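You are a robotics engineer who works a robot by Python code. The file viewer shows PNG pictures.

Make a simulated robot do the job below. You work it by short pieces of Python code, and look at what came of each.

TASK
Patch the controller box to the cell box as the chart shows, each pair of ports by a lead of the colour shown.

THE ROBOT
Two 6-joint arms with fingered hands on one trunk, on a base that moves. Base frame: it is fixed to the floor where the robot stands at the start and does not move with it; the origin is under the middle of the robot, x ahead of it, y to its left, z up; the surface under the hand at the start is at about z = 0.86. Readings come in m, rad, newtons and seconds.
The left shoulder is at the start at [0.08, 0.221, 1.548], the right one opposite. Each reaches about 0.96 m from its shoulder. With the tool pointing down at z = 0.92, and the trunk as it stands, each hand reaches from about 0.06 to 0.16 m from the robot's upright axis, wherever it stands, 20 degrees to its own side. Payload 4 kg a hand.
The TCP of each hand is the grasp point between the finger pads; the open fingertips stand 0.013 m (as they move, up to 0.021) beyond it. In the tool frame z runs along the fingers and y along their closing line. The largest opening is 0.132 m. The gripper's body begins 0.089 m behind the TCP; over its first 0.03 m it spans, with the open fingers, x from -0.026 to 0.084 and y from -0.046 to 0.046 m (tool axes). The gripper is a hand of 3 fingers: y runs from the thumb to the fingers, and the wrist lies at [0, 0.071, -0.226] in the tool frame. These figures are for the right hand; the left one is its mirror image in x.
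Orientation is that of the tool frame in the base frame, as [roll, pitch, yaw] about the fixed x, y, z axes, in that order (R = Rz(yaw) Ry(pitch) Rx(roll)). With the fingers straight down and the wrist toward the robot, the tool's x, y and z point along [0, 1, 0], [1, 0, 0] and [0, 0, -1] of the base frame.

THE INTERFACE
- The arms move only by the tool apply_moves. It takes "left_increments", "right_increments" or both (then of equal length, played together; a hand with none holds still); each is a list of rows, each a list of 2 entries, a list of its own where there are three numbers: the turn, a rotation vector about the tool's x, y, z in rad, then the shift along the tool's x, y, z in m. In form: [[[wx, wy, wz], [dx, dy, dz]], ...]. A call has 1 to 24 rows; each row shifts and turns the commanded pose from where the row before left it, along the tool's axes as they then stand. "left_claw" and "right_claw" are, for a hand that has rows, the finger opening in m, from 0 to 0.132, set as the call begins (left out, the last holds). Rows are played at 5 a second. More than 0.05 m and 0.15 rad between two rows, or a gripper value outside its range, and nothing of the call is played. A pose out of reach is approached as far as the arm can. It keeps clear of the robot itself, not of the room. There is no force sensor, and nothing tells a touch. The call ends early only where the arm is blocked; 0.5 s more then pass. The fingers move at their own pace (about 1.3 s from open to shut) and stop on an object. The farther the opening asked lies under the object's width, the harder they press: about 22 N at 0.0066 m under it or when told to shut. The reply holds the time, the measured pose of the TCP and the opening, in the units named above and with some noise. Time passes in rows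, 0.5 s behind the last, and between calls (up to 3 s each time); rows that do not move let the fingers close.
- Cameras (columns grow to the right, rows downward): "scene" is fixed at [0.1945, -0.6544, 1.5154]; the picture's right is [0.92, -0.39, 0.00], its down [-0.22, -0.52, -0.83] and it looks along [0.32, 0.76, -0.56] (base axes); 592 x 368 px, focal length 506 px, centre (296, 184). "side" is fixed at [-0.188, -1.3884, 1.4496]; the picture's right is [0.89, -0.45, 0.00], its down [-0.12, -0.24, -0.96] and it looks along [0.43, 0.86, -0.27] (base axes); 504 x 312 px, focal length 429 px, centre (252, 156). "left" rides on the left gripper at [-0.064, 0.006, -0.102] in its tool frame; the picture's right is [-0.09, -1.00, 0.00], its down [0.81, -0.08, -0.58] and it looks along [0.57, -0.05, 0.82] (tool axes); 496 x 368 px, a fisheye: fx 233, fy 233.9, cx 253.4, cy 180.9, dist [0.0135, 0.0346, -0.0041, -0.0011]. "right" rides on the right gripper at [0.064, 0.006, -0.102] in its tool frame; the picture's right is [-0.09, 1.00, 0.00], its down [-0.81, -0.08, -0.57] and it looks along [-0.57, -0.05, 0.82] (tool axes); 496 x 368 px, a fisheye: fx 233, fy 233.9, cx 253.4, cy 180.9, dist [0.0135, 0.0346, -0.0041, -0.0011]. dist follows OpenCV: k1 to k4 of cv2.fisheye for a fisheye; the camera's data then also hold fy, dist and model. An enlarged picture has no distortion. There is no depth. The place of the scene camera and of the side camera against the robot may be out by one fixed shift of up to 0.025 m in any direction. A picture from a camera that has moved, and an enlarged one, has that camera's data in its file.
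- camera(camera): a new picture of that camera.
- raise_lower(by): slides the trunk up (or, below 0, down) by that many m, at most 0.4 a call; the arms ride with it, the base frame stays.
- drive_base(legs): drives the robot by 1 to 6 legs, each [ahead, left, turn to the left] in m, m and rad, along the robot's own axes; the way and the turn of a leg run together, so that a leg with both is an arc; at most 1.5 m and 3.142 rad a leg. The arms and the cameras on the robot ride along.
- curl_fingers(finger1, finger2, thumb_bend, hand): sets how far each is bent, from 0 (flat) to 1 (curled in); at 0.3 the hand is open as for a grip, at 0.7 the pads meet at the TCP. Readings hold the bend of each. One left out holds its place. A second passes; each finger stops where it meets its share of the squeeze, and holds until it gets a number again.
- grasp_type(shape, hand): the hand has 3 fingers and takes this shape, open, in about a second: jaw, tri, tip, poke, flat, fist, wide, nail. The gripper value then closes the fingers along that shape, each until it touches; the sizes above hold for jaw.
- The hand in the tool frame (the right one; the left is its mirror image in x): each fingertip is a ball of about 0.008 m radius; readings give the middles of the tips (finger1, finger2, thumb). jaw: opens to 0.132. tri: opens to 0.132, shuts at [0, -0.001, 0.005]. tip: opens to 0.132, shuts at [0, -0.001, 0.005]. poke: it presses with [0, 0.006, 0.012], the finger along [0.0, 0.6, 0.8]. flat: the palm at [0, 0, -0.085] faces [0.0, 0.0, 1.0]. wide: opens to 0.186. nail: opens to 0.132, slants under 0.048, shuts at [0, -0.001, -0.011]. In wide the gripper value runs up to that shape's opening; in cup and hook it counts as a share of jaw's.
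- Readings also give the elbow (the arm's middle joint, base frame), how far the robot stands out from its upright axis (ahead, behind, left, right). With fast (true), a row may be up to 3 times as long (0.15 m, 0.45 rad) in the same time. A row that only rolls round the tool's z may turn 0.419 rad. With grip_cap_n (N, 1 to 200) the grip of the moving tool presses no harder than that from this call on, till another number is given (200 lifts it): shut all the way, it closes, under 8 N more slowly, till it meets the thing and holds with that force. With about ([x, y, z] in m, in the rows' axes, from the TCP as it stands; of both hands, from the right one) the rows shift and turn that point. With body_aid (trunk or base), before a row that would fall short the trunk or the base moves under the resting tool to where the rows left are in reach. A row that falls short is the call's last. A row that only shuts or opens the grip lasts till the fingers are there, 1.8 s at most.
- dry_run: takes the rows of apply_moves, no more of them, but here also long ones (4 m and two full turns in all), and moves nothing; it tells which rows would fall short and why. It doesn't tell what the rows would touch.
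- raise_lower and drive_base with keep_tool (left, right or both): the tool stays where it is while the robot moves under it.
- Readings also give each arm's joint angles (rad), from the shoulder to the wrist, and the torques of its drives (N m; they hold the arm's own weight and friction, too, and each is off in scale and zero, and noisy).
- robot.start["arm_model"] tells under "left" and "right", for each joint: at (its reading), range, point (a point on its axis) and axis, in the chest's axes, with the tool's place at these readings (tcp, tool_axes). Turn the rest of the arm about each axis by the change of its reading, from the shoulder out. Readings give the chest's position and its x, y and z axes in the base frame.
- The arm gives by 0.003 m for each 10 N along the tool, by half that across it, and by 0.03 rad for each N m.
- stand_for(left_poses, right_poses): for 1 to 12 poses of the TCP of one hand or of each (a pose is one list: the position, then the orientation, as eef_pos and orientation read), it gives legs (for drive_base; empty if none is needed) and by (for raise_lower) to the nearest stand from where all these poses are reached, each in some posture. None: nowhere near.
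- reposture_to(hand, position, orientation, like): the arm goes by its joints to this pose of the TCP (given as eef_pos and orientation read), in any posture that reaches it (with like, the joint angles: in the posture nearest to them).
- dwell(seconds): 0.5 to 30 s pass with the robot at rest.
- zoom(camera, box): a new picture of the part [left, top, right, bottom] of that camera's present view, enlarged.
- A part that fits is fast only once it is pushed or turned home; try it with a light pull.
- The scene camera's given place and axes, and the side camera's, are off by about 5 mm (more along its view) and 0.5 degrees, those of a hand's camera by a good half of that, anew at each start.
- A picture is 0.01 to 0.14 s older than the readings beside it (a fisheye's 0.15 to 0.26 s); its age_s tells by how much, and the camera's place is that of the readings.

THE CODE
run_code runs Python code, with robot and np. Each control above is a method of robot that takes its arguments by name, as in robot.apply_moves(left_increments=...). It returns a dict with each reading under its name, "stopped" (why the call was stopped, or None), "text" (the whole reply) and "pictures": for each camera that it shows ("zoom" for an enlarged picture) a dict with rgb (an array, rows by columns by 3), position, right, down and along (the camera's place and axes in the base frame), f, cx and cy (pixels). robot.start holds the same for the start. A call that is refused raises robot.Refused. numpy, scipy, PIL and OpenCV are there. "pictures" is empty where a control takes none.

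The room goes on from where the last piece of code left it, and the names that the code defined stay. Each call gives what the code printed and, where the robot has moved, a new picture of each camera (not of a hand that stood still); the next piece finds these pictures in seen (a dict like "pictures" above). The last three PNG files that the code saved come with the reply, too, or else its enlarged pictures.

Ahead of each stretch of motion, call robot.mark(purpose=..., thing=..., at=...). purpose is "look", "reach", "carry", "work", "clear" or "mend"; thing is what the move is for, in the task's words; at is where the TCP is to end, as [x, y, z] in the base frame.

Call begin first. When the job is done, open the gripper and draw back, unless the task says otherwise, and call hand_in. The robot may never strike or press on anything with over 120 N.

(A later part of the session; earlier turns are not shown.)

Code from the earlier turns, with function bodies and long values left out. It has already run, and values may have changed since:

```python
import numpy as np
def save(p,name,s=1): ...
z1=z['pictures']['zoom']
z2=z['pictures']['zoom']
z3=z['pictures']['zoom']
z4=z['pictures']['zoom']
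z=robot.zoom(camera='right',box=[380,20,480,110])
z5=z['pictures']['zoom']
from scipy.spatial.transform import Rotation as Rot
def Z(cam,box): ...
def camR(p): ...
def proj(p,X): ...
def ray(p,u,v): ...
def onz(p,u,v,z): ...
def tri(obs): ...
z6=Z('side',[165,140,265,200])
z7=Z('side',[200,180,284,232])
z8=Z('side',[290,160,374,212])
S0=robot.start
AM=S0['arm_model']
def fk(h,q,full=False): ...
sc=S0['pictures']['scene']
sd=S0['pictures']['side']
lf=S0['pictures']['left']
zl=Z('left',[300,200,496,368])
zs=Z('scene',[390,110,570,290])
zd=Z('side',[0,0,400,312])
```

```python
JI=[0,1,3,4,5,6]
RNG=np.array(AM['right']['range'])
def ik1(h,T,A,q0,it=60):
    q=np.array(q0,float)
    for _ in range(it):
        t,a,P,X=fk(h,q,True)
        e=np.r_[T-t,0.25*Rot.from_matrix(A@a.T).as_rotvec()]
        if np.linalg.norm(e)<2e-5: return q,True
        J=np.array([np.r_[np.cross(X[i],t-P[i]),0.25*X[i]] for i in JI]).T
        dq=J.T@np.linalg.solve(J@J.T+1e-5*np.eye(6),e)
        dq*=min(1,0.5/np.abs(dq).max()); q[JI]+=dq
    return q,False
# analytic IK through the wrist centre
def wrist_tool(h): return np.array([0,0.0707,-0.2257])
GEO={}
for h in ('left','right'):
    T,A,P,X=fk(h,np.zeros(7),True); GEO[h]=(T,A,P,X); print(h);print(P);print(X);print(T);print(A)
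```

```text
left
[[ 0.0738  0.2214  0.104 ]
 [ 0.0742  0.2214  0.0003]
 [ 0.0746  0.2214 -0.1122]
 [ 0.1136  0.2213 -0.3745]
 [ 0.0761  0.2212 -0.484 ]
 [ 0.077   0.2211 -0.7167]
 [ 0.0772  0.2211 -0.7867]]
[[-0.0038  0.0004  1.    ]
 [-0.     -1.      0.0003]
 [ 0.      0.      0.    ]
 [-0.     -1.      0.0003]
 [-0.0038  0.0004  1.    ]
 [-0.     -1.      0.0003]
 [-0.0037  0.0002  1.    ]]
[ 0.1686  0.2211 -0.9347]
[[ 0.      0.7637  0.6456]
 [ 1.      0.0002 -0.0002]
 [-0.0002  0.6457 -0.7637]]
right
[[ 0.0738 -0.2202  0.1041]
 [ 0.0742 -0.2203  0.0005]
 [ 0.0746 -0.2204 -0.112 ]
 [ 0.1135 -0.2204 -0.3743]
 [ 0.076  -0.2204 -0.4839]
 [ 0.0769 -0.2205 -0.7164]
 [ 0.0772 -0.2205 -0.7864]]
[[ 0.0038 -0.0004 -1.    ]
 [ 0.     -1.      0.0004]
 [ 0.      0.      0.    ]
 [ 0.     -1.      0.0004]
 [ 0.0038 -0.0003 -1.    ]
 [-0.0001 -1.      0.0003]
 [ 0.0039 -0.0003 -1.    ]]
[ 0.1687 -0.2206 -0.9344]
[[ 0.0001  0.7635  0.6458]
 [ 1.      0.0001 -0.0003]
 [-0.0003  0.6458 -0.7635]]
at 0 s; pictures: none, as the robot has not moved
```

```python
def Rz(a): c,s=np.cos(a),np.sin(a); return np.array([[c,-s,0],[s,c,0],[0,0,1.]])
def Ry(a): c,s=np.cos(a),np.sin(a); return np.array([[c,0,s],[0,1.,0],[-s,0,c]])
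def Rx(a): c,s=np.cos(a),np.sin(a); return np.array([[1.,0,0],[0,c,-s],[0,s,c]])
SG={'left':1,'right':-1}
A0=np.array([[0,0.7636,0.6457],[1,0,0],[0,0.6457,-0.7636]]); A0=Rot.from_matrix(A0).as_matrix()
UA=np.array([0.0378,-0.3747]); FA=np.array([-0.038,-0.342]); WT=np.array([0,0.0707,-0.2257])
LU=np.linalg.norm(UA);LF=np.linalg.norm(FA); aU=np.arctan2(UA[0],-UA[1]); aF=np.arctan2(FA[0],-FA[1])
def fkc(h,q):
    s=SG[h]; S=np.array([0.074,s*0.2208,0]); R=Rz(s*q[0])@Ry(-q[1]); E=S+R@np.array([UA[0],0,UA[1]])
    R=R@Ry(-q[3]); W=E+R@np.array([FA[0],0,FA[1]]); A=R@Rz(s*q[4])@Ry(-q[5])@Rz(s*q[6])@A0
    return W-A@WT,A,S,E,W
def ikc(h,T,A):
    s=SG[h]; S=np.array([0.074,s*0.2208,0]); W=T+A@WT; d=W-S; D=np.linalg.norm(d)
    c=(D*D-LU*LU-LF*LF)/(2*LU*LF)
    if abs(c)>1: return []
    b=np.arccos(c); q3=b+aU-aF; q0=s*np.arctan2(d[1],d[0]); r=np.hypot(d[0],d[1])
    q1=np.arctan2(r,-d[2])-np.arctan2(LF*np.sin(b),LU+LF*np.cos(b))-aU
    M=(Rz(s*q0)@Ry(-q1-q3)).T@A@A0.T
    out=[]
    for sg in (1,-1):
        be=sg*np.arccos(np.clip(M[2,2],-1,1)); al=np.arctan2(sg*M[1,2],sg*M[0,2]); ga=np.arctan2(sg*M[2,1],-sg*M[2,0])
        out.append(np.array([q0,q1,0,q3,s*al,-be,s*ga]))
    return out
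def margin(q):
    m=np.minimum(q-RNG[:,0],RNG[:,1]-q); m[2]=9; m[3]=min(q[3]-0.35,RNG[3,1]-q[3]); return m.min()
for h in ('left','right'):
    q=np.array(S0[h+'_joint angles']); T,A,*_=fkc(h,q); print(T+S0['chest position'],S0[h+'_eef_pos']); print(q); print(ikc(h,np.array(S0[h+'_eef_pos'])-S0['chest position'],Rot.from_euler('xyz',S0[h+'_orientation']).as_matrix()))
PSI=np.arcsin(12/30.)
def LE(h,psi=None):
    psi=PSI if psi is None else psi
    m=-SG[h]  # +1 right
    return np.array([-m*np.sin(psi),np.cos(psi),0]),np.array([m*np.cos(psi),np.sin(psi),0])
def toolR(h,z,e,psi=None):
    Lt,et=LE(h,psi); zt=np.array([0,0,1.])
    return np.c_[z,e,np.cross(z,e)]@np.c_[zt,et,np.cross(zt,et)].T
DN=np.array([0,0,-1.])
def pickR(h,yaw,phi,psi=None):
    p=np.array([np.cos(yaw),np.sin(yaw),0]); return toolR(h,np.cos(phi)*p+np.sin(phi)*DN,np.sin(phi)*p-np.cos(phi)*DN,psi)
def insR(h,yaw,phi,psi=None):
    hh=np.array([np.cos(yaw),np.sin(yaw),0]); return toolR(h,np.cos(phi)*DN+np.sin(phi)*hh,np.sin(phi)*DN-np.cos(phi)*hh,psi)
def best(h,T,A,st):
    Rb=Rz(st[2]); sol=ikc(h,Rb.T@(np.array(T)-[st[0],st[1],st[3]]),Rb.T@A)
    if not sol: return -9,None
    ms=[margin(q) for q in sol]; i=int(np.argmax(ms)); return ms[i],sol[i]
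phi=np.radians(33)
for h in ('right','left'):
  for zc in (1.55,1.45,1.35,1.25):
    print(h,zc,'dy from shoulder',np.arange(-0.6,0.61,0.1))
    for nm,x,yaw in (('near',0.365,np.pi),('far',0.83,0)):
        print('   ',nm,np.array([best(h,[x,SG[h]*0.22+dy,0.868],pickR(h,yaw,phi),(0,0,0,zc))[0] for dy in np.arange(-0.6,0.61,0.1)]).round(2))
    for yaw in (-135,-90,-45,0,45,90,135,180):
        print('   ins',yaw,np.array([min(best(h,[x,SG[h]*0.22+dy,0.95],insR(h,np.radians(yaw),phi),(0,0,0,zc))[0] for x in (0.38,0.54)) for dy in np.arange(-0.6,0.61,0.1)]).round(2))
```

```text
0599 1.0205] [0.7087, 0.0605, 1.0181]
[-0.222  0.634  0.     0.997  0.159 -1.812  0.204]
[array([-0.2195,  0.6551,  0.    ,  0.9539,  0.1579, -1.7967,  0.199 ]), array([-0.2195,  0.6551,  0.    ,  0.9539, -2.9837,  1.7967, -2.9426])]
[ 0.6422 -0.2196  0.9881] [0.6462, -0.2191, 0.9854]
[-0.003  0.862  0.     0.468  0.002 -2.025  0.003]
[]
right 1.55 dy from shoulder [-0.6 -0.5 -0.4 -0.3 -0.2 -0.1 -0.   0.1  0.2  0.3  0.4  0.5  0.6]
    near [-9.   -9.   -9.   -9.   -9.    0.21  0.17 -9.   -9.   -9.   -9.   -9.   -9.  ]
    far [-9 -9 -9 -9 -9 -9 -9 -9 -9 -9 -9 -9 -9]
   ins -135 [-9 -9 -9 -9 -9 -9 -9 -9 -9 -9 -9 -9 -9]
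   ins -90 [-9.   -9.   -9.    0.15 -0.06 -0.27 -0.43 -9.   -9.   -9.   -9.   -9.   -9.  ]
   ins -45 [-9.    0.49  0.81  0.8   0.6   0.32  0.02 -0.18 -0.28 -9.   -9.   -9.   -9.  ]
   ins 0 [-9.    0.23  0.31  0.11  0.6   0.58  0.59  0.49  0.27  0.17  0.15 -9.   -9.  ]
   ins 45 [-9.   -9.    0.34  0.71  0.61  0.44  0.09  0.58  0.65  0.8   0.72  0.43 -9.  ]
   ins 90 [-9.   -9.   -9.   -9.    0.29  0.42  0.64  0.69  0.55  0.16  0.22  0.17 -9.  ]
   ins 135 [-9.   -9.   -9.   -9.   -9.   -0.06  0.1   0.31  0.55  0.43 -0.09 -9.   -9.  ]
   ins 180 [-9 -9 -9 -9 -9 -9 -9 -9 -9 -9 -9 -9 -9]
right 1.45 dy from shoulder [-0.6 -0.5 -0.4 -0.3 -0.2 -0.1 -0.   0.1  0.2  0.3  0.4  0.5  0.6]
    near [-9.   -9.   -0.02  0.4   0.22  0.06 -0.07 -0.15 -0.13 -9.   -9.   -9.   -9.  ]
    far [-9 -9 -9 -9 -9 -9 -9 -9 -9 -9 -9 -9 -9]
   ins -135 [-9.   -9.   -9.   -9.   -0.68 -0.8  -0.8  -0.69 -9.   -9.   -9.   -9.   -9.  ]
   ins -90 [-9.    0.09  0.18 -0.01 -0.22 -0.44 -0.64 -0.76 -0.75 -9.   -9.   -9.   -9.  ]
   ins -45 [ 0.45  0.88  0.67  0.51  0.43  0.18 -0.13 -0.34 -0.47 -0.5  -9.   -9.   -9.  ]
   ins 0 [ 0.28  0.17  0.15  0.17  0.34  0.27  0.28  0.35  0.13  0.02 -0.01 -9.   -9.  ]
   ins 45 [-9.    0.    0.6   0.56  0.45  0.27  0.19  0.27  0.35  0.51  0.69  0.64  0.24]
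   ins 90 [-9.   -9.   -9.    0.08  0.14  0.27  0.49  0.41  0.37  0.14  0.11  0.31  0.47]
   ins 135 [-9.   -9.   -9.   -9.   -0.32 -0.22 -0.05  0.17  0.4   0.6   0.61  0.21 -9.  ]
   ins 180 [-9.   -9.   -9.   -9.   -9.   -0.63 -0.48 -0.3  -0.11 -9.   -9.   -9.   -9.  ]
right 1.35 dy from shoulder [-0.6 -0.5 -0.4 -0.3 -0.2 -0.1 -0.   0.1  0.2  0.3  0.4  0.5  0.6]
    near [-9.   -0.01  0.38  0.19  0.02 -0.15 -0.3  -0.41 -0.45 -0.38 -9.   -9.   -9.  ]
    far [-9.   -9.   -9.   -9.   -9.    0.43  0.58  0.6   0.49  0.17 -9.   -9.   -9.  ]
   ins -135 [-9.   -9.   -9.   -0.66 -0.83 -1.02 -1.04 -0.86 -0.68 -9.   -9.   -9.   -9.  ]
   ins -90 [-9.    0.22  0.04 -0.14 -0.32 -0.54 -0.75 -0.93 -1.02 -9.   -9.   -9.   -9.  ]
   ins -45 [ 0.77  0.69  0.45  0.28  0.19  0.04 -0.24 -0.44 -0.57 -0.64 -9.   -9.   -9.  ]
   ins 0 [ 0.08  0.18  0.12  0.26  0.09  0.    0.02  0.14  0.   -0.09 -0.13 -0.11 -9.  ]
   ins 45 [-9.    0.49  0.45  0.46  0.31  0.12  0.01  0.    0.1   0.28  0.51  0.49  0.53]
   ins 90 [-9.   -9.   -0.04 -0.04  0.02  0.14  0.26  0.17  0.18  0.15  0.21  0.36  0.52]
   ins 135 [-9.   -9.   -9.   -9.   -0.44 -0.32 -0.16  0.04  0.25  0.44  0.55  0.47 -9.  ]
   ins 180 [-9.   -9.   -9.   -9.   -0.9  -0.77 -0.6  -0.41 -0.22 -0.05 -9.   -9.   -9.  ]
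right 1.25 dy from shoulder [-0.6 -0.5 -0.4 -0.3 -0.2 -0.1 -0.   0.1  0.2  0.3  0.4  0.5  0.6]
    near [-9.    0.4   0.2   0.02 -0.15 -0.32 -0.48 -0.61 -0.69 -0.66 -0.47 -9.   -9.  ]
    far [-9.   -9.   -9.   -9.    0.53  0.62  0.7   0.8   0.8   0.61  0.17 -9.   -9.  ]
   ins -135 [-9.   -9.   -0.56 -0.7  -0.87 -1.01 -1.03 -0.9  -0.72 -9.   -9.   -9.   -9.  ]
   ins -90 [ 0.22  0.11 -0.06 -0.21 -0.37 -0.52 -0.68 -0.83 -0.98 -1.08 -9.   -9.   -9.  ]
   ins -45 [ 0.75  0.55  0.3   0.12  0.01 -0.07 -0.28 -0.44 -0.56 -0.67 -0.73 -9.   -9.  ]
   ins 0 [ 0.17  0.13  0.23  0.1  -0.1  -0.21 -0.19 -0.05 -0.09 -0.16 -0.2  -0.2  -9.  ]
   ins 45 [-9.    0.36  0.3   0.28  0.15 -0.07 -0.21 -0.22 -0.09  0.11  0.32  0.34  0.4 ]
   ins 90 [-9.   -9.   -0.13 -0.12 -0.07  0.02  0.09 -0.01 -0.    0.11  0.28  0.39  0.5 ]
   ins 135 [-9.   -9.   -9.   -0.58 -0.48 -0.36 -0.22 -0.05  0.11  0.28  0.43  0.43  0.31]
   ins 180 [-9.   -9.   -9.   -9.   -0.91 -0.76 -0.6  -0.44 -0.28 -0.13  0.03 -9.   -9.  ]
left 1.55 dy from shoulder [-0.6 -0.5 -0.4 -0.3 -0.2 -0.1 -0.   0.1  0.2  0.3  0.4  0.5  0.6]
    near [-9.   -9.   -9.   -9.   -9.   -9.    0.17  0.21 -9.   -9.   -9.   -9.   -9.  ]
    far [-9 -9 -9 -9 -9 -9 -9 -9 -9 -9 -9 -9 -9]
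   ins -135 [-9.   -9.   -0.09  0.43  0.55  0.31  0.1  -0.06 -9.   -9.   -9.   -9.   -9.  ]
   ins -90 [-9.    0.17  0.22  0.16  0.55  0.69  0.64  0.42  0.29 -9.   -9.   -9.   -9.  ]
   ins -45 [-9.    0.43  0.72  0.8   0.65  0.58  0.09  0.44  0.61  0.71  0.34 -9.   -9.  ]
   ins 0 [-9.   -9.    0.15  0.17  0.27  0.49  0.59  0.58  0.6   0.11  0.31  0.23 -9.  ]
   ins 45 [-9.   -9.   -9.   -9.   -0.28 -0.18  0.02  0.32  0.6   0.8   0.81  0.49 -9.  ]
   ins 90 [-9.   -9.   -9.   -9.   -9.   -9.   -0.43 -0.27 -0.06  0.15 -9.   -9.   -9.  ]
   ins 135 [-9 -9 -9 -9 -9 -9 -9 -9 -9 -9 -9 -9 -9]
   ins 180 [-9 -9 -9 -9 -9 -9 -9 -9 -9 -9 -9 -9 -9]
left 1.45 dy from shoulder [-0.6 -0.5 -0.4 -0.3 -0.2 -0.1 -0.   0.1  0.2  0.3  0.4  0.5  0.6]
    near [-9.   -9.   -9.   -9.   -0.13 -0.15 -0.07  0.06  0.22  0.4  -0.02 -9.   -9.  ]
    far [-9 -9 -9 -9 -9 -9 -9 -9 -9 -9 -9 -9 -9]
   ins -135 [-9.    0.21  0.61  0.6   0.4   0.17 -0.05 -0.22 -0.32 -9.   -9.   -9.   -9.  ]
   ins -90 [ 0.47  0.31  0.11  0.14  0.37  0.41  0.49  0.27  0.14  0.08 -9.   -9.   -9.  ]
   ins -45 [ 0.24  0.64  0.69  0.51  0.35  0.27  0.19  0.27  0.45  0.56  0.6   0.   -9.  ]
   ins 0 [-9.   -9.   -0.01  0.02  0.13  0.35  0.28  0.27  0.34  0.17  0.15  0.17  0.28]
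   ins 45 [-9.   -9.   -9.   -0.5  -0.47 -0.34 -0.13  0.18  0.43  0.51  0.67  0.88  0.45]
   ins 90 [-9.   -9.   -9.   -9.   -0.75 -0.76 -0.64 -0.44 -0.22 -0.01  0.18  0.09 -9.  ]
   ins 135 [-9.   -9.   -9.   -9.   -9.   -0.69 -0.8  -0.8  -0.68 -9.   -9.   -9.   -9.  ]
   ins 180 [-9.   -9.   -9.   -9.   -0.11 -0.3  -0.48 -0.63 -9.   -9.   -9.   -9.   -9.  ]
left 1.35 dy from shoulder [-0.6 -0.5 -0.4 -0.3 -0.2 -0.1 -0.   0.1  0.2  0.3  0.4  0.5  0.6]
    near [-9.   -9.   -9.   -0.38 -0.45 -0.41 -0.3  -0.15  0.02  0.19  0.38 -0.01 -9.  ]
    far [-9.   -9.   -9.    0.17  0.49  0.6   0.58  0.43 -9.   -9.   -9.   -9.   -9.  ]
   ins -135 [-9.    0.47  0.55  0.44  0.25  0.04 -0.16 -0.32 -0.44 -9.   -9.   -9.   -9.  ]
   ins -90 [ 0.52  0.36  0.21  0.15  0.18  0.17  0.26  0.14  0.02 -0.04 -0.04 -9.   -9.  ]
   ins -45 [ 0.53  0.49  0.51  0.28  0.1   0.    0.01  0.12  0.31  0.46  0.45  0.49 -9.  ]
   ins 0 [-9.   -0.11 -0.13 -0.09  0.    0.14  0.02  0.    0.09  0.26  0.12  0.18  0.08]
   ins 45 [-9.   -9.   -9.   -0.64 -0.57 -0.44 -0.24  0.04  0.19  0.28  0.45  0.69  0.77]
   ins 90 [-9.   -9.   -9.   -9.   -1.02 -0.93 -0.75 -0.54 -0.32 -0.14  0.04  0.22 -9.  ]
   ins 135 [-9.   -9.   -9.   -9.   -0.68 -0.86 -1.04 -1.02 -0.83 -0.66 -9.   -9.   -9.  ]
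   ins 180 [-9.   -9.   -9.   -0.05 -0.22 -0.41 -0.6  -0.77 -0.9  -9.   -9.   -9.   -9.  ]
left 1.25 dy from shoulder [-0.6 -0.5 -0.4 -0.3 -0.2 -0.1 -0.   0.1  0.2  0.3  0.4  0.5  0.6]
    near [-9.   -9.   -0.47 -0.66 -0.69 -0.61 -0.48 -0.32 -0.15  0.02  0.2   0.4  -9.  ]
    far [-9.   -9.    0.17  0.61  0.8   0.8   0.7   0.62  0.53 -9.   -9.   -9.   -9.  ]
   ins -135 [ 0.31  0.43  0.43  0.28  0.11 -0.05 -0.22 -0.36 -0.48 -0.58 -9.   -9.   -9.  ]
   ins -90 [ 0.5   0.39  0.28  0.11 -0.   -0.01  0.09  0.02 -0.07 -0.12 -0.13 -9.   -9.  ]
   ins -45 [ 0.4   0.34  0.32  0.11 -0.09 -0.22 -0.21 -0.07  0.15  0.28  0.3   0.36 -9.  ]
   ins 0 [-9.   -0.2  -0.2  -0.16 -0.09 -0.05 -0.19 -0.21 -0.1   0.1   0.23  0.13  0.17]
   ins 45 [-9.   -9.   -0.73 -0.67 -0.56 -0.44 -0.28 -0.07  0.01  0.12  0.3   0.55  0.75]
   ins 90 [-9.   -9.   -9.   -1.08 -0.98 -0.83 -0.68 -0.52 -0.37 -0.21 -0.06  0.11  0.22]
   ins 135 [-9.   -9.   -9.   -9.   -0.72 -0.9  -1.03 -1.01 -0.87 -0.7  -0.56 -9.   -9.  ]
   ins 180 [-9.   -9.    0.03 -0.13 -0.28 -0.44 -0.6  -0.76 -0.91 -9.   -9.   -9.   -9.  ]
at 0 s; pictures: none, as the robot has not moved
```

```python
def bright(p,g=0.45):
    return (255*(p['rgb']/255.)**g).astype(np.uint8)
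save(bright(Z('scene',[0,150,300,368])),'a.png',1.5)
save(bright(robot.camera(camera='right')['pictures']['right']),'b.png',2)
save(bright(sd),'c.png',2)
for uv in [(100,368),(196,341),(0,338),(12,368)]:
    print(uv,[onz(sc,*uv,z).round(2) for z in (0,0.2,0.3)])
```

```text
(100, 368) [array([-0.  ,  0.61,  0.  ]), array([0.02, 0.45, 0.2 ]), array([0.04, 0.36, 0.3 ])]
(196, 341) [array([ 0.33,  0.6 , -0.  ]), array([0.31, 0.43, 0.2 ]), array([0.3 , 0.35, 0.3 ])]
(0, 338) [array([-0.33,  0.89,  0.  ]), array([-0.26,  0.69,  0.2 ]), array([-0.23,  0.59,  0.3 ])]
(12, 368) [array([-0.28,  0.73,  0.  ]), array([-0.22,  0.55,  0.2 ]), array([-0.19,  0.46,  0.3 ])]
at 0 s; pictures: a.png, b.png, c.png
```

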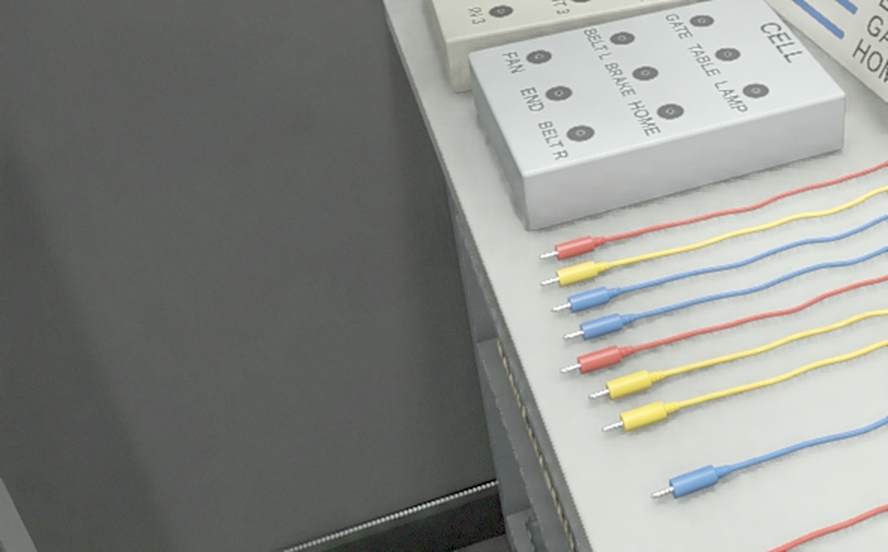

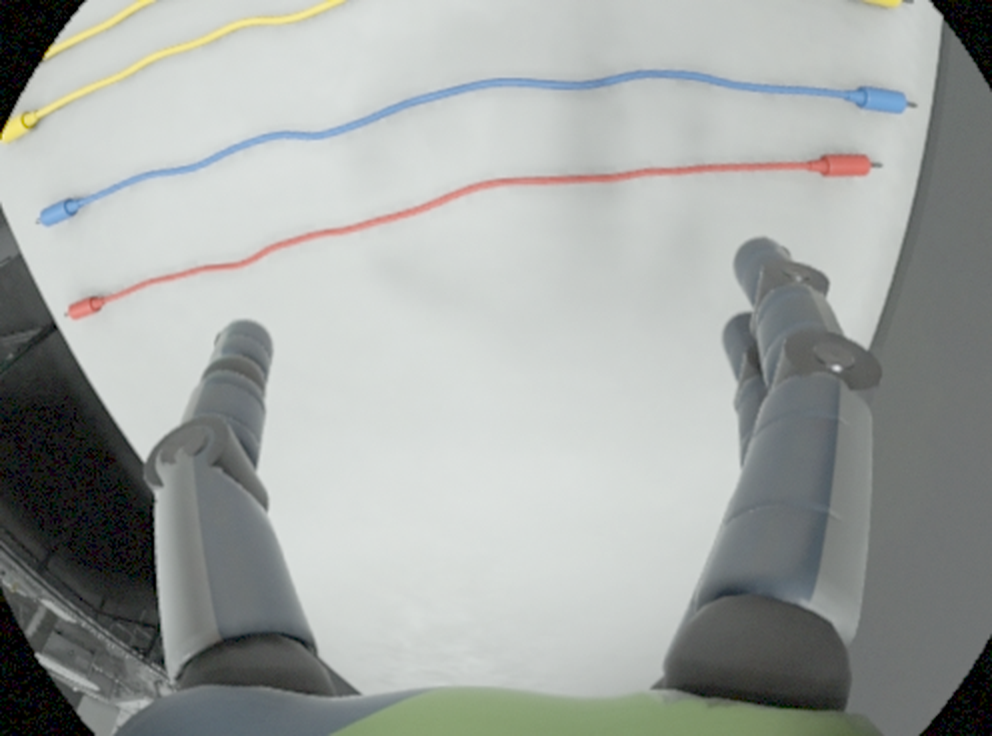

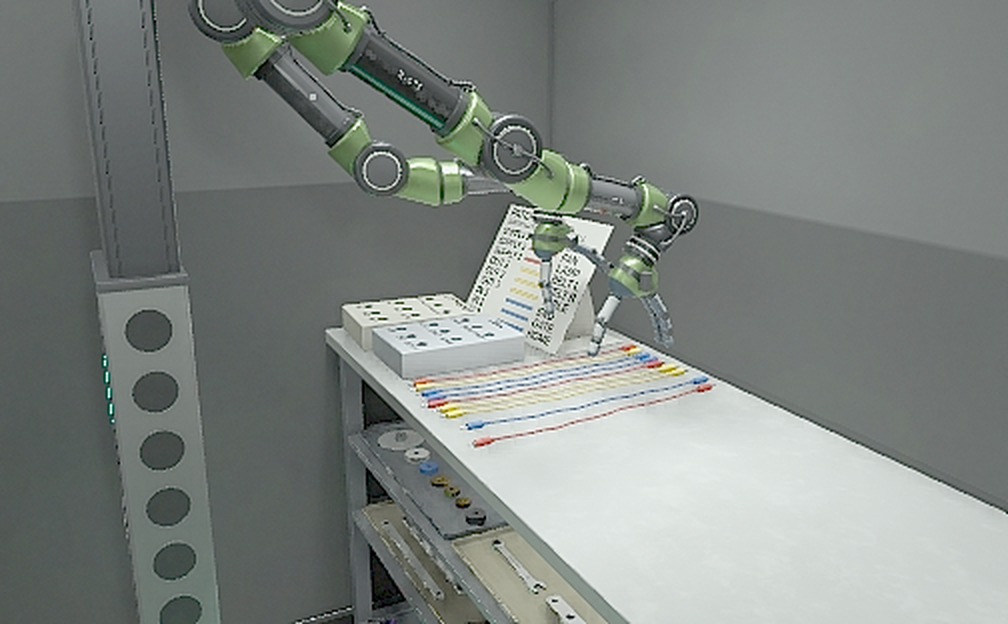

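```python
d=ray(sd,553/2,95); t=(0.6-sd['position'][1])/d[1]; print('corner',sd['position']+t*d)
PORT0={}
for i,row in enumerate([['GATE','TABLE','LAMP'],['BELT L','BRAKE','HOME'],['FAN','END','BELT R']]):
    for j,n in enumerate(row): PORT0[n]=[[(735,280),(789,349),(847,424)],[(569,316),(617,388),(669,467)],[(397,355),(438,430),(483,513)]][i][j]
for i,row in enumerate([['SUPPLY 1','SUPPLY 2','SUPPLY 3'],['OUT 1','OUT 2','OUT 3'],['IN 1','IN 2','IN 3']]):
    for j,n in enumerate(row): PORT0[n]=[[(575,87),(609,142),(646,201)],[(424,111),(453,168),(485,230)],[(268,137),(292,196),(318,260)]][i][j]
for zz in (0.92,0.93):
    PORT={n:onz(z2,u/2,v/2,zz) for n,(u,v) in PORT0.items()}
    print(zz,{n:PORT[n].round(4).tolist() for n in ('GATE','LAMP','FAN','BELT R','SUPPLY 1','IN 3')})
print('left cam',[onz(zl,472/2,160/2,zz) for zz in (0.92,0.93)],tri([(zl,472/2,160/2),(z2,847/2,424/2)]),tri([(zl,775/2,270/2),(z2,669/2,467/2)]),tri([(zl,772/2,562/2),(z2,397/2,355/2)]))
res=[]
ys=[0.07,-0.02,-0.105,-0.2]
for bx in (0.0,0.05):
 for hd in np.radians([-30,-15,0,15,30]):
  for by in (0.05,0.1,0.15,0.2,0.25,0.3):
    far=max((min(best('right',[0.825,y,0.868],pickR('right',0,phi),(bx,by,hd,zc))[0] for y in ys),zc) for zc in np.arange(1.15,1.5,0.05))
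    near=max((min(best('right',[0.365,y,0.868],pickR('right',np.pi,phi),(bx,by,hd,zc))[0] for y in ys),zc) for zc in np.arange(1.3,1.59,0.02))
    ins=max((min(best('right',PORT[n]+[0,0,0.022],insR('right',np.radians(50),phi),(bx,by,hd,zc))[0] for n in ('SUPPLY 1','IN 1','LAMP','BELT R')),zc) for zc in np.arange(1.3,1.59,0.02))
    if far[0]>0 and near[0]>-0.1: print(bx,np.degrees(hd).round(),by,np.round(far,2),np.round(near,2),np.round(ins,2))
```

```text
corner [0.9545 0.6    1.1429]
0.92 {'GATE': [0.5382, 0.26, 0.92], 'LAMP': [0.5392, 0.1408, 0.92], 'FAN': [0.3888, 0.2594, 0.92], 'BELT R': [0.3894, 0.1402, 0.92], 'SUPPLY 1': [0.5322, 0.4579, 0.92], 'IN 3': [0.3775, 0.3466, 0.92]}
0.93 {'GATE': [0.5324, 0.2446, 0.93], 'LAMP': [0.5334, 0.1274, 0.93], 'FAN': [0.3856, 0.244, 0.93], 'BELT R': [0.3862, 0.1268, 0.93], 'SUPPLY 1': [0.5265, 0.4392, 0.93], 'IN 3': [0.3744, 0.3298, 0.93]}
left cam [array([0.5396, 0.1306, 0.92  ]), array([0.546 , 0.1244, 0.93  ])] (array([0.5381, 0.133 , 0.9219]), [np.float64(0.0033888802710580635), np.float64(0.003388880271058037)]) (array([0.4637, 0.1336, 0.9213]), [np.float64(0.0034798688107329115), np.float64(0.0034798688107328182)]) (array([0.3885, 0.2548, 0.9197]), [np.float64(0.002766803811206231), np.float64(0.00276680381120627)])
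0.0 -15.0 0.15 [0.57 1.15] [-0.04  1.44] [0.49 1.48]
0.0 -15.0 0.2 [0.44 1.15] [0.05 1.46] [0.53 1.52]
0.0 -15.0 0.25 [0.21 1.15] [0.04 1.48] [0.45 1.48]
0.0 0.0 0.1 [0.69 1.3 ] [-0.   1.5] [0.49 1.48]
0.0 0.0 0.15 [0.6 1.3] [0.07 1.52] [0.55 1.54]
0.0 0.0 0.2 [0.57 1.25] [0.12 1.52] [0.64 1.56]
0.0 0.0 0.25 [0.48 1.2 ] [0.13 1.52] [0.42 1.5 ]
0.0 0.0 0.3 [0.4  1.15] [0.09 1.5 ] [0.14 1.5 ]
0.0 15.0 0.05 [0.75 1.35] [-0.01  1.52] [0.51 1.5 ]
0.0 15.0 0.1 [0.7  1.35] [0.08 1.54] [0.58 1.54]
0.0 15.0 0.15 [0.66 1.35] [0.18 1.56] [0.58 1.58]
0.0 15.0 0.2 [0.56 1.35] [0.17 1.56] [0.51 1.58]
0.0 15.0 0.25 [0.52 1.3 ] [0.2  1.56] [0.23 1.46]
0.0 15.0 0.3 [0.44 1.25] [0.17 1.54] [0.32 1.58]
0.0 30.0 0.05 [0.74 1.4 ] [0.14 1.58] [0.58 1.56]
0.0 30.0 0.1 [0.69 1.4 ] [0.17 1.58] [0.52 1.58]
0.0 30.0 0.15 [0.65 1.4 ] [0.17 1.58] [0.43 1.58]
0.0 30.0 0.2 [0.53 1.35] [0.2  1.58] [0.32 1.54]
0.0 30.0 0.25 [0.49 1.35] [0.19 1.58] [0.35 1.58]
0.0 30.0 0.3 [0.43 1.3 ] [0.2  1.54] [0.42 1.58]
0.05 -30.0 0.15 [0.47 1.15] [-0.01  1.44] [0.25 1.52]
0.05 -30.0 0.2 [0.31 1.15] [0.09 1.46] [0.29 1.56]
0.05 -15.0 0.1 [0.65 1.25] [-0.03  1.48] [0.36 1.48]
0.05 -15.0 0.15 [0.62 1.25] [0.06 1.5 ] [0.39 1.54]
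0.05 -15.0 0.2 [0.59 1.25] [0.15 1.52] [0.43 1.58]
0.05 -15.0 0.25 [0.5 1.2] [0.15 1.52] [0.47 1.52]
0.05 -15.0 0.3 [0.43 1.15] [0.09 1.5 ] [0.2  1.42]
0.05 0.0 0.05 [0.76 1.35] [-0.07  1.5 ] [0.46 1.46]
0.05 0.0 0.1 [0.73 1.35] [0.08 1.54] [0.52 1.52]
0.05 0.0 0.15 [0.69 1.35] [0.1  1.56] [0.54 1.56]
0.05 0.0 0.2 [0.61 1.35] [0.18 1.56] [0.55 1.58]
0.05 0.0 0.25 [0.54 1.3 ] [0.19 1.56] [0.44 1.54]
0.05 0.0 0.3 [0.44 1.25] [0.15 1.54] [0.18 1.46]
0.05 15.0 0.05 [0.78 1.4 ] [0.07 1.56] [0.55 1.52]
0.05 15.0 0.1 [0.72 1.4 ] [0.16 1.58] [0.59 1.56]
0.05 15.0 0.15 [0.67 1.4 ] [0.16 1.58] [0.5  1.58]
0.05 15.0 0.2 [0.64 1.4 ] [0.17 1.58] [0.4  1.58]
0.05 15.0 0.25 [0.51 1.35] [0.2  1.58] [0.19 1.46]
0.05 15.0 0.3 [0.47 1.35] [0.19 1.56] [0.4  1.58]
0.05 30.0 0.05 [0.78 1.45] [0.11 1.58] [0.59 1.56]
0.05 30.0 0.1 [0.72 1.45] [0.09 1.58] [0.48 1.58]
0.05 30.0 0.15 [0.67 1.45] [0.11 1.58] [0.36 1.58]
0.05 30.0 0.2 [0.53 1.4 ] [0.15 1.58] [0.26 1.58]
0.05 30.0 0.25 [0.52 1.4 ] [0.22 1.58] [0.19 1.58]
0.05 30.0 0.3 [0.42 1.35] [0.28 1.58] [-0.03  1.58]
at 0 s; pictures: none, as the robot has not moved
```

```python
zw=Z('scene',[90,325,210,368]); save(bright(zw,0.35),'a.png',1.5)
PORT={n:onz(z2,u/2,v/2,0.922)+[0,-0.004,0] for n,(u,v) in PORT0.items()}
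def sols(h,T,A,st):
    Rb=Rz(st[2]); return ikc(h,Rb.T@(np.array(T)-[st[0],st[1],st[3]]),Rb.T@A)
def show(nm,T,A,st,h='right'):
    ss=sols(h,T,A,st)
    if not ss: print(nm,'none'); return
    _,_,S,E,W=fkc(h,ss[0]); o=np.array([st[0],st[1],st[3]])
    print(nm,[(q[JI].round(2).tolist(),round(margin(q),2)) for q in ss],'E',(E+o).round(2),'W',(W+o).round(2))
phi=np.radians(34)
for y in (0.07,-0.2):
    show('far %.2f'%y,[0.83,y,0.868],pickR('right',0,phi),(0,0.2,0,1.28))
    show('near %.2f'%y,[0.365,y,0.868],pickR('right',np.pi,phi),(0,0.2,0,1.52))
for n in ('LAMP','BELT R','GATE','FAN','SUPPLY 3','IN 3','SUPPLY 1','IN 1'):
    for yaw in (0,25,50):
        show('%s %d'%(n,yaw),PORT[n]+[0,0,0.03],insR('right',np.radians(yaw),phi),(0,0.2,0,1.52))
```

```text
far 0.07 [([-0.04, 0.6, 1.16, 0.67, -1.17, 0.8], np.float64(0.81)), ([-0.04, 0.6, 1.16, -2.48, 1.17, -2.34], np.float64(0.39))] E [ 0.32 -0.01  0.99] W [0.66 0.01 1.02]
near 0.07 [([-0.32, 0.44, 0.69, -0.44, -1.89, -1.96], np.float64(0.11)), ([-0.32, 0.44, 0.69, 2.7, 1.89, 1.18], np.float64(0.11))] E [0.26 0.04 1.2 ] W [0.54 0.13 1.02]
far -0.20 [([0.4, 0.78, 0.84, 0.85, -1.38, 0.37], np.float64(0.49)), ([0.4, 0.78, 0.84, -2.3, 1.38, -2.77], np.float64(0.23))] E [ 0.34 -0.13  1.04] W [ 0.66 -0.26  1.02]
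near -0.20 [([0.24, 0.39, 0.78, -0.77, -1.62, -2.41], np.float64(0.38)), ([0.24, 0.39, 0.78, 2.38, 1.62, 0.73], np.float64(0.38))] E [ 0.25 -0.06  1.19] W [ 0.54 -0.14  1.02]
LAMP 0 [([-0.61, 0.01, 1.61, -1.04, -1.41, -1.09], np.float64(0.6)), ([-0.61, 0.01, 1.61, 2.1, 1.41, 2.05], np.float64(0.6))] E [0.11 0.   1.15] W [0.39 0.2  1.12]
LAMP 25 [([-0.46, -0.12, 1.74, -0.86, -0.93, -1.46], np.float64(0.82)), ([-0.46, -0.12, 1.74, 2.28, 0.93, 1.68], np.float64(0.58))] E [ 0.07 -0.02  1.14] W [0.38 0.13 1.12]
LAMP 50 [([-0.25, -0.14, 1.76, -0.2, -0.57, -2.28], np.float64(0.72)), ([-0.25, -0.14, 1.76, 2.94, 0.57, 0.86], np.float64(-0.08))] E [ 0.06 -0.02  1.14] W [0.39 0.06 1.12]
BELT R 0 [([-0.92, -0.28, 1.89, -1.06, -1.67, -0.92], np.float64(0.33)), ([-0.92, -0.28, 1.89, 2.08, 1.67, 2.22], np.float64(0.33))] E [ 0.03 -0.08  1.15] W [0.24 0.2  1.12]
BELT R 25 [([-0.78, -0.45, 2.01, -1.01, -1.15, -1.18], np.float64(0.56)), ([-0.78, -0.45, 2.01, 2.13, 1.15, 1.96], np.float64(0.56))] E [-0.02 -0.11  1.17] W [0.23 0.13 1.12]
BELT R 50 [([-0.45, -0.52, 2.05, -0.55, -0.56, -1.88], np.float64(0.52)), ([-0.45, -0.52, 2.05, 2.6, 0.56, 1.26], np.float64(0.27))] E [-0.06 -0.09  1.18] W [0.24 0.06 1.12]
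GATE 0 [([-0.82, 0.22, 1.34, -1.06, -1.57, -0.94], np.float64(0.44)), ([-0.82, 0.22, 1.34, 2.08, 1.57, 2.2], np.float64(0.44))] E [0.16 0.07 1.16] W [0.39 0.32 1.12]
GATE 25 [([-0.73, 0.06, 1.55, -0.98, -1.13, -1.26], np.float64(0.87)), ([-0.73, 0.06, 1.55, 2.16, 1.13, 1.88], np.float64(0.7))] E [0.12 0.02 1.15] W [0.37 0.25 1.12]
GATE 50 [([-0.56, -0.02, 1.63, -0.61, -0.7, -1.8], np.float64(0.93)), ([-0.56, -0.02, 1.63, 2.53, 0.7, 1.35], np.float64(0.33))] E [ 0.1  -0.    1.14] W [0.39 0.18 1.12]
FAN 0 [([-1.12, -0.01, 1.63, -1.05, -1.85, -0.84], np.float64(0.16)), ([-1.12, -0.01, 1.63, 2.09, 1.85, 2.3], np.float64(0.16))] E [0.09 0.01 1.14] W [0.24 0.32 1.12]
FAN 25 [([-1.06, -0.19, 1.81, -1.04, -1.42, -1.09], np.float64(0.59)), ([-1.06, -0.19, 1.81, 2.1, 1.42, 2.06], np.float64(0.59))] E [ 0.06 -0.05  1.15] W [0.23 0.25 1.12]
FAN 50 [([-0.87, -0.32, 1.92, -0.86, -0.89, -1.46], np.float64(0.65)), ([-0.87, -0.32, 1.92, 2.28, 0.89, 1.68], np.float64(0.58))] E [ 0.02 -0.08  1.15] W [0.24 0.18 1.12]
SUPPLY 3 0 [([-0.95, 0.39, 1.1, -1.05, -1.64, -0.82], np.float64(0.37)), ([-0.95, 0.39, 1.1, 2.09, 1.64, 2.32], np.float64(0.37))] E [0.18 0.12 1.19] W [0.38 0.4  1.12]
SUPPLY 3 25 [([-0.88, 0.2, 1.38, -1.03, -1.24, -1.14], np.float64(0.77)), ([-0.88, 0.2, 1.38, 2.12, 1.24, 2.0], np.float64(0.75))] E [0.14 0.06 1.16] W [0.36 0.33 1.12]
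SUPPLY 3 50 [([-0.74, 0.09, 1.51, -0.78, -0.8, -1.58], np.float64(1.05)), ([-0.74, 0.09, 1.51, 2.36, 0.8, 1.56], np.float64(0.5))] E [0.13 0.03 1.15] W [0.38 0.26 1.12]
IN 3 0 [([-1.22, 0.19, 1.38, -1.03, -1.92, -0.74], np.float64(0.09)), ([-1.22, 0.19, 1.38, 2.12, 1.92, 2.4], np.float64(0.09))] E [0.11 0.08 1.16] W [0.23 0.4  1.12]
IN 3 25 [([-1.2, 0.0, 1.61, -1.06, -1.54, -1.02], np.float64(0.47)), ([-1.2, 0.0, 1.61, 2.08, 1.54, 2.13], np.float64(0.47))] E [0.09 0.02 1.15] W [0.21 0.33 1.12]
IN 3 50 [([-1.07, -0.14, 1.77, -0.94, -1.06, -1.33], np.float64(0.8)), ([-1.07, -0.14, 1.77, 2.2, 1.06, 1.81], np.float64(0.66))] E [ 0.07 -0.04  1.14] W [0.23 0.27 1.12]
SUPPLY 1 0 none
SUPPLY 1 25 [([-1.01, 0.52, 0.89, -1.08, -1.27, -0.93], np.float64(0.54)), ([-1.01, 0.52, 0.89, 2.06, 1.27, 2.21], np.float64(0.54))] E [0.19 0.16 1.21] W [0.37 0.45 1.12]
SUPPLY 1 50 [([-0.91, 0.36, 1.15, -0.94, -0.86, -1.34], np.float64(0.8)), ([-0.91, 0.36, 1.15, 2.2, 0.86, 1.8], np.float64(0.66))] E [0.18 0.11 1.18] W [0.39 0.38 1.12]
IN 1 0 [([-1.29, 0.59, 0.78, -0.95, -1.86, -0.53], np.float64(0.15)), ([-1.29, 0.59, 0.78, 2.19, 1.86, 2.61], np.float64(0.15))] E [0.14 0.21 1.23] W [0.23 0.52 1.12]
IN 1 25 [([-1.27, 0.33, 1.2, -1.06, -1.56, -0.9], np.float64(0.45)), ([-1.27, 0.33, 1.2, 2.08, 1.56, 2.25], np.float64(0.45))] E [0.12 0.13 1.18] W [0.22 0.45 1.12]
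IN 1 50 [([-1.19, 0.15, 1.43, -0.99, -1.14, -1.22], np.float64(0.68)), ([-1.19, 0.15, 1.43, 2.15, 1.14, 1.92], np.float64(0.68))] E [0.11 0.07 1.16] W [0.24 0.39 1.12]
at 0 s; pictures: a.png
```

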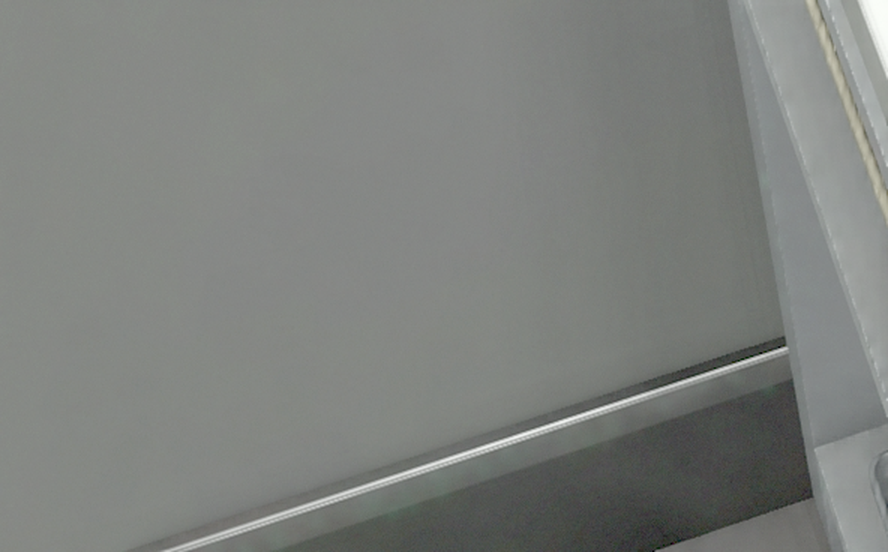

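```python
print('wall floor line',onz(zw,810/1.5,497/1.5,0),onz(zw,655/1.5,550/1.5,0))
from scipy.interpolate import CubicSpline, PchipInterpolator
from scipy.spatial.transform import Slerp
ST={}
def upd(r):
    for k,v in r.items():
        if k not in('pictures','text'): ST[k]=v
    return r
upd(S0)
def pose(h='right',r=None):
    r=ST if r is None else r
    return np.array(r[h+'_eef_pos'],float),Rot.from_euler('xyz',r[h+'_orientation']).as_matrix()
def stand():
    c=ST['chest position']; return (c[0],c[1],ST['robot x, y, heading'][2],c[2])
def ikb(h,T,A,st=None):
    st=stand() if st is None else st
    ss=[q for q in sols(h,T,A,st) if q[5]<0]
    return ss[0] if ss else None
def fkb(h,q,st=None):
    st=stand() if st is None else st
    T,A,S,E,W=fkc(h,q); Rb=Rz(st[2]); o=np.array([st[0],st[1],st[3]])
    return Rb@T+o,Rb@A,Rb@E+o,Rb@W+o
def jpath(h,qs,n=200,us=None):
    q0=np.array(ST[h+'_joint angles']); Q=np.array([q0]+list(qs))
    if us is None:
        dd=np.r_[0,np.cumsum(np.linalg.norm(np.diff(Q,axis=0)*[2,2,0,1.5,.7,.7,.5],axis=1))]; us=dd/dd[-1]
    f=PchipInterpolator(us,Q) if len(Q)>2 else (lambda u:Q[0]+u*(Q[1]-Q[0]))
    T0,A0_=pose(h); t,a,_,_=fkb(h,q0); dT=T0-t; dw=Rot.from_matrix(A0_@a.T).as_rotvec()
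    out=[]
    for u in np.linspace(0,1,n):
        t,a,_,_=fkb(h,f(u)); out.append((t+(1-u)*dT,Rot.from_rotvec((1-u)*dw).as_matrix()@a))
    return out
def cpath(h,wps,n=200,rnd=0.15,start=None):
    P=[pose(h) if start is None else start]+[(np.array(t,float),a) for t,a in wps]
    Rs=Rot.from_matrix([a for _,a in P]); Ts=np.array([t for t,_ in P])
    seg=np.array([max(np.linalg.norm(Ts[i+1]-Ts[i])/0.05,(Rs[i].inv()*Rs[i+1]).magnitude()/0.15,1e-4) for i in range(len(P)-1)])
    us=np.r_[0,np.cumsum(seg)]/seg.sum(); us[-1]=1; uu=np.linspace(0,1,n)
    TT=np.c_[[np.interp(uu,us,Ts[:,k]) for k in range(3)]].T; qq=Slerp(us,Rs)(uu).as_quat()
    for i in range(1,n):
        if qq[i]@qq[i-1]<0: qq[i]*=-1
    X=np.c_[TT,qq]
    if len(P)>2 and rnd>0:
        w=max(1,int(n*min(rnd,0.9*np.diff(us).min())))
        pad=np.r_[2*X[0]-X[w:0:-1],X,2*X[-1]-X[-2:-w-2:-1]]; k=np.hanning(2*w+3)[1:-1]; k/=k.sum()
        X=np.array([np.convolve(pad[:,c],k,'valid') for c in range(7)]).T
    return [(x[:3],Rot.from_quat(x[3:]).as_matrix()) for x in X]
def plen(path,v,w):
    Rs=Rot.from_matrix([a for _,a in path]); Ts=np.array([t for t,_ in path])
    return np.r_[0,np.cumsum(np.maximum(np.linalg.norm(np.diff(Ts,axis=0),axis=1)/v,(Rs[:-1].inv()*Rs[1:]).magnitude()/w)+1e-9)],Rs,Ts
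def nrows(path,v=0.046,w=0.14):
    L=plen(path,v,w)[0][-1]
    return int(np.ceil(L+1.3)) if L>2 else max(1,int(np.ceil(L)))
def rows(path,v=0.046,w=0.14,N=None):
    s,Rs,Ts=plen(path,v,w); N=nrows(path,v,w) if N is None else N
    wt=np.ones(N)
    if N>3: wt[0]=0.5; wt[-1]=0.35; wt[-2]=0.85
    ss=np.clip(np.r_[0,np.cumsum(wt)]/wt.sum()*s[-1],0,s[-1])
    R=Slerp(s,Rs)(ss); T=np.c_[[np.interp(ss,s,Ts[:,k]) for k in range(3)]].T
    return [[(R[i].inv()*R[i+1]).as_rotvec().tolist(),R[i].inv().apply(T[i+1]-T[i]).tolist()] for i in range(N)]
def info(h,path,k=8,st=None):
    for i in np.linspace(0,len(path)-1,k).astype(int):
        t,a=path[i]; q=ikb(h,t,a,st)
        print(t.round(3),'z',a[:,2].round(2),None if q is None else (q[JI].round(2).tolist(),round(float(margin(q)),2),fkb(h,q,st)[2].round(2).tolist(),fkb(h,q,st)[3].round(2).tolist()))
rr=[robot.camera(camera='left') for _ in range(3)]
print(rr[0].keys())
STF=(0.005,0.195,0,1.30); STN=(0.005,0.195,0,1.52)
phi=np.radians(34)
qR=ikb('right',np.array([0.80,-0.16,0.935]),pickR('right',0,phi),STF); print(qR)
AL=Rx(np.radians(-18))@Ry(np.radians(5))@np.array([[0,1,0],[1,0,0],[0,0,-1.]])
qL=ikb('left',np.array([0.62,0.34,1.45]),AL,STN); print(qL,margin(qL),fkb('left',qL,STN)[2:])
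qLm=ikb('left',np.array([0.70,0.05,1.24]),Ry(np.radians(-25))@np.array([[0,1,0],[1,0,0],[0,0,-1.]])); print(qLm)
pL=jpath('left',[qL]); pR=jpath('right',[qR]); info('left',pL); info('right',pR); print(nrows(pL),nrows(pR))
```

```text
wall floor line [0.321  0.5082 0.    ] [0.2469 0.5081 0.    ]
dict_keys(['stopped', 'text', 'taken', 'pictures'])
[ 0.3473  0.6162  0.      1.2659  0.8091 -1.5216  0.5975]
[-0.013   1.2481  0.      1.1305  1.7792 -2.9075  1.5674] -0.9004063289608744 (array([0.4463, 0.411 , 1.437 ]), array([0.7101, 0.4076, 1.658 ]))
[-0.283   0.8381  0.      1.2911  0.1059 -2.382   0.3485]
[0.709 0.06  1.018] z [ 0.47 -0.12 -0.88] ([-0.22, 0.66, 0.95, 0.16, -1.8, 0.2], 0.21, [0.33, 0.16, 1.27], [0.67, 0.09, 1.25])
[0.711 0.042 1.08 ] z [ 0.37 -0.2  -0.91] ([-0.19, 0.74, 0.98, 0.38, -1.95, 0.39], 0.05, [0.35, 0.17, 1.3], [0.69, 0.1, 1.31])
[0.706 0.028 1.15 ] z [ 0.27 -0.29 -0.92] ([-0.16, 0.82, 1.0, 0.61, -2.11, 0.58], -0.1, [0.37, 0.17, 1.32], [0.71, 0.12, 1.37])
[0.692 0.025 1.227] z [ 0.15 -0.38 -0.91] ([-0.13, 0.91, 1.03, 0.84, -2.27, 0.78], -0.27, [0.39, 0.18, 1.35], [0.72, 0.14, 1.43])
[0.672 0.036 1.3  ] z [ 0.04 -0.43 -0.9 ] ([-0.1, 0.99, 1.06, 1.07, -2.43, 0.97], -0.42, [0.41, 0.19, 1.37], [0.73, 0.15, 1.5])
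[0.649 0.062 1.369] z [-0.06 -0.44 -0.9 ] ([-0.07, 1.08, 1.08, 1.31, -2.59, 1.17], -0.59, [0.43, 0.2, 1.4], [0.73, 0.17, 1.56])
[0.63  0.099 1.427] z [-0.1  -0.39 -0.91] ([-0.04, 1.16, 1.11, 1.54, -2.75, 1.36], -0.74, [0.44, 0.21, 1.43], [0.72, 0.19, 1.62])
[0.62  0.146 1.478] z [-0.09 -0.31 -0.95] ([-0.01, 1.25, 1.13, 1.78, -2.91, 1.57], -0.9, [0.45, 0.22, 1.47], [0.71, 0.21, 1.69])
[ 0.646 -0.219  0.985] z [-0.  0. -1.] None
[ 0.681 -0.229  0.994] z [ 0.15  0.05 -0.99] ([0.05, 0.87, 0.49, 0.11, -1.91, 0.08], 0.09, [0.39, -0.24, 1.34], [0.72, -0.25, 1.23])
[ 0.713 -0.243  1.01 ] z [ 0.29  0.08 -0.95] ([0.1, 0.82, 0.64, 0.23, -1.86, 0.17], 0.15, [0.38, -0.25, 1.32], [0.71, -0.28, 1.24])
[ 0.743 -0.26   1.033] z [ 0.43  0.09 -0.9 ] ([0.15, 0.77, 0.78, 0.35, -1.8, 0.25], 0.21, [0.37, -0.26, 1.31], [0.7, -0.31, 1.26])
[ 0.767 -0.281  1.063] z [ 0.56  0.08 -0.83] ([0.2, 0.73, 0.9, 0.46, -1.73, 0.34], 0.27, [0.35, -0.27, 1.29], [0.69, -0.34, 1.28])
[ 0.786 -0.304  1.099] z [ 0.67  0.06 -0.74] ([0.25, 0.69, 1.03, 0.58, -1.66, 0.43], 0.34, [0.34, -0.29, 1.28], [0.67, -0.37, 1.3])
[ 0.797 -0.328  1.138] z [ 0.76  0.03 -0.65] ([0.3, 0.65, 1.15, 0.69, -1.59, 0.51], 0.41, [0.33, -0.3, 1.27], [0.65, -0.4, 1.31])
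[ 0.801 -0.354  1.183] z [ 0.83  0.   -0.56] ([0.35, 0.62, 1.27, 0.81, -1.52, 0.6], 0.49, [0.31, -0.31, 1.26], [0.63, -0.42, 1.33])
13 12
at 0 s; pictures: none, as the robot has not moved
```

```python
STF=(0.005,0.16,0,1.30); STN=(0.005,0.16,0,1.52)
CAMT={'left':(np.array([-0.064,0.006,-0.102]),None),'right':(np.array([0.064,0.006,-0.102]),None)}
for h in ('left','right'):
    T,A=pose(h,S0); p=S0['pictures'][h]
    CAMT[h]=(A.T@(p['position']-T),camR(p)@A); print(CAMT[h])
def handcam(h,T,A):
    c,M=CAMT[h]; R=M@A.T
    return dict(position=T+A@c,right=R[0],down=R[1],along=R[2],f=233.,fy=233.9,cx=253.4,cy=180.9,dist=np.array([0.0135,0.0346,-0.0041,-0.0011]),model='fisheye')
PP=np.array(list(PORT.values()))
q0=np.array(S0['left_joint angles'])
rng=np.random.default_rng(0); out=[]
for _ in range(60000):
    q=np.array([rng.uniform(-0.15,0.02),rng.uniform(0.9,1.6),0,rng.uniform(0.35,1.2),rng.uniform(-1.5,1.5),rng.uniform(-1.9,-0.8),rng.uniform(-2.8,2.8)])
    T,A,E,W=fkb('left',q,STN)
    tips=np.array([T+A@[0,0.082,0.01],T+A@[0,-0.084,0.01],T+A@CAMT['left'][0]])
    if E[2]<1.42 or tips[:,2].min()<1.36 or tips[:,1].max()>0.45 or tips[:,0].max()>0.78 or W[0]>0.8 or tips[:,1].min()<0.2: continue
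    c=handcam('left',T,A); uv=proj(c,PP)
    if uv[:,1].min()<25 or uv[:,1].max()>200 or np.abs(uv[:,0]-250).max()>110: continue
    out.append((np.linalg.norm(c['position']-PP.mean(0))+0.03*np.linalg.norm(q-q0),q,T,A,E,W,uv.mean(0)))
out.sort(key=lambda x:x[0]); print(len(out))
for o in out[:6]: print(round(o[0],3),o[1].round(2),o[2].round(2),o[3][:,2].round(2),o[4].round(2),o[5].round(2),o[6].round())
```

```text
(array([-0.0637,  0.0045, -0.1003]), array([[-0.0932, -0.9956, -0.0021],
       [ 0.8149, -0.0749, -0.5747],
       [ 0.572 , -0.0552,  0.8184]]))
(array([ 0.0636,  0.0065, -0.1007]), array([[-0.0924,  0.9957,  0.0011],
       [-0.8151, -0.0751, -0.5744],
       [-0.5718, -0.054 ,  0.8186]]))
0
at 0 s; pictures: none, as the robot has not moved
```

```python
out=[]
for _ in range(120000):
    q=np.array([rng.uniform(-0.25,0.02),rng.uniform(0.8,1.6),0,rng.uniform(0.35,1.6),rng.uniform(-2.7,2.7),rng.uniform(-1.95,-1.0),rng.uniform(-2.9,2.9)])
    T,A,E,W=fkb('left',q,STN)
    tips=np.array([T+A@[0,0.082,0.01],T+A@[0,-0.084,0.01],T+A@CAMT['left'][0]])
    if E[2]<1.38 or tips[:,2].min()<1.36 or tips[:,1].max()>0.45 or tips[:,0].max()>0.82 or W[0]>0.8 or tips[:,1].min()<0.15: continue
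    c=handcam('left',T,A); uv=proj(c,PP)
    if uv[:,1].min()<15 or uv[:,1].max()>290 or np.abs(uv[:,0]-250).max()>(170 if uv[:,1].max()<130 else 100): continue
    out.append((np.linalg.norm(c['position']-PP.mean(0))+0.02*np.linalg.norm(q-q0),q,T,A,E,W,uv.mean(0),c['position']))
out.sort(key=lambda x:x[0]); print(len(out))
for o in out[:12]: print(round(o[0],3),o[1].round(2),o[2].round(2),o[3][:,2].round(2),o[4].round(2),o[5].round(2),o[6].round(),o[7].round(2))
```

```text
61
0.715 [-0.08  1.27  0.    0.95  0.53 -1.84  2.43] [0.76 0.28 1.39] [-0.09  0.07 -0.99] [0.45 0.35 1.44] [0.74 0.33 1.62] [208. 142.] [0.82 0.31 1.49]
0.717 [-0.22  1.38  0.    0.65 -0.73 -1.92 -2.83] [0.71 0.33 1.4 ] [-0.47  0.3  -0.83] [0.44 0.3  1.48] [0.76 0.22 1.6 ] [209. 122.] [0.73 0.35 1.51]
0.723 [-0.21  1.09  0.    1.35 -0.52 -1.92  2.58] [0.7  0.38 1.42] [-0.16  0.6  -0.78] [0.42 0.31 1.38] [0.67 0.26 1.62] [218. 220.] [0.73 0.37 1.53]
0.727 [-0.23  1.14  0.    1.3   0.04 -1.93  2.17] [0.75 0.3  1.42] [ 0.18  0.48 -0.86] [0.43 0.3  1.4 ] [0.67 0.25 1.63] [248. 229.] [0.78 0.28 1.53]
0.731 [-0.08  1.38  0.    0.79  0.38 -1.87  2.66] [0.74 0.3  1.41] [-0.27  0.09 -0.96] [0.45 0.35 1.49] [0.76 0.33 1.65] [227. 105.] [0.81 0.34 1.5 ]
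0.732 [-0.06  1.21  0.    1.17  0.66 -1.95  2.23] [0.75 0.29 1.41] [ 0.1   0.05 -0.99] [0.44 0.36 1.42] [0.71 0.34 1.64] [219. 176.] [0.8  0.3  1.52]
0.742 [-0.    1.4   0.    0.75  0.88 -1.93  2.43] [0.73 0.28 1.44] [-0.24 -0.15 -0.96] [0.45 0.38 1.49] [0.76 0.38 1.65] [201.  92.] [0.81 0.32 1.52]
0.742 [-0.13  1.28  0.    0.94 -0.21 -1.89  2.36] [0.75 0.39 1.42] [-0.17  0.59 -0.79] [0.45 0.33 1.45] [0.74 0.29 1.63] [268. 226.] [0.81 0.38 1.52]
0.744 [-0.13  1.28  0.    1.02  0.35 -1.94  2.04] [0.77 0.3  1.42] [ 0.14  0.32 -0.94] [0.45 0.33 1.45] [0.72 0.3  1.65] [262. 211.] [0.82 0.29 1.53]
0.744 [-0.11  1.25  0.    1.08 -0.18 -1.85  2.84] [0.74 0.37 1.42] [-0.2   0.32 -0.93] [0.44 0.34 1.44] [0.72 0.31 1.64] [203. 154.] [0.77 0.4  1.53]
0.746 [-0.13  1.24  0.    1.09 -0.36 -1.92  2.85] [0.72 0.39 1.42] [-0.28  0.38 -0.88] [0.44 0.33 1.44] [0.71 0.3  1.65] [214. 166.] [0.75 0.41 1.54]
0.751 [-0.1   1.13  0.    1.36 -0.15 -1.83  2.6 ] [0.74 0.39 1.43] [ 0.03  0.42 -0.91] [0.43 0.35 1.39] [0.67 0.32 1.64] [189. 203.] [0.76 0.41 1.55]
at 0 s; pictures: none, as the robot has not moved
```

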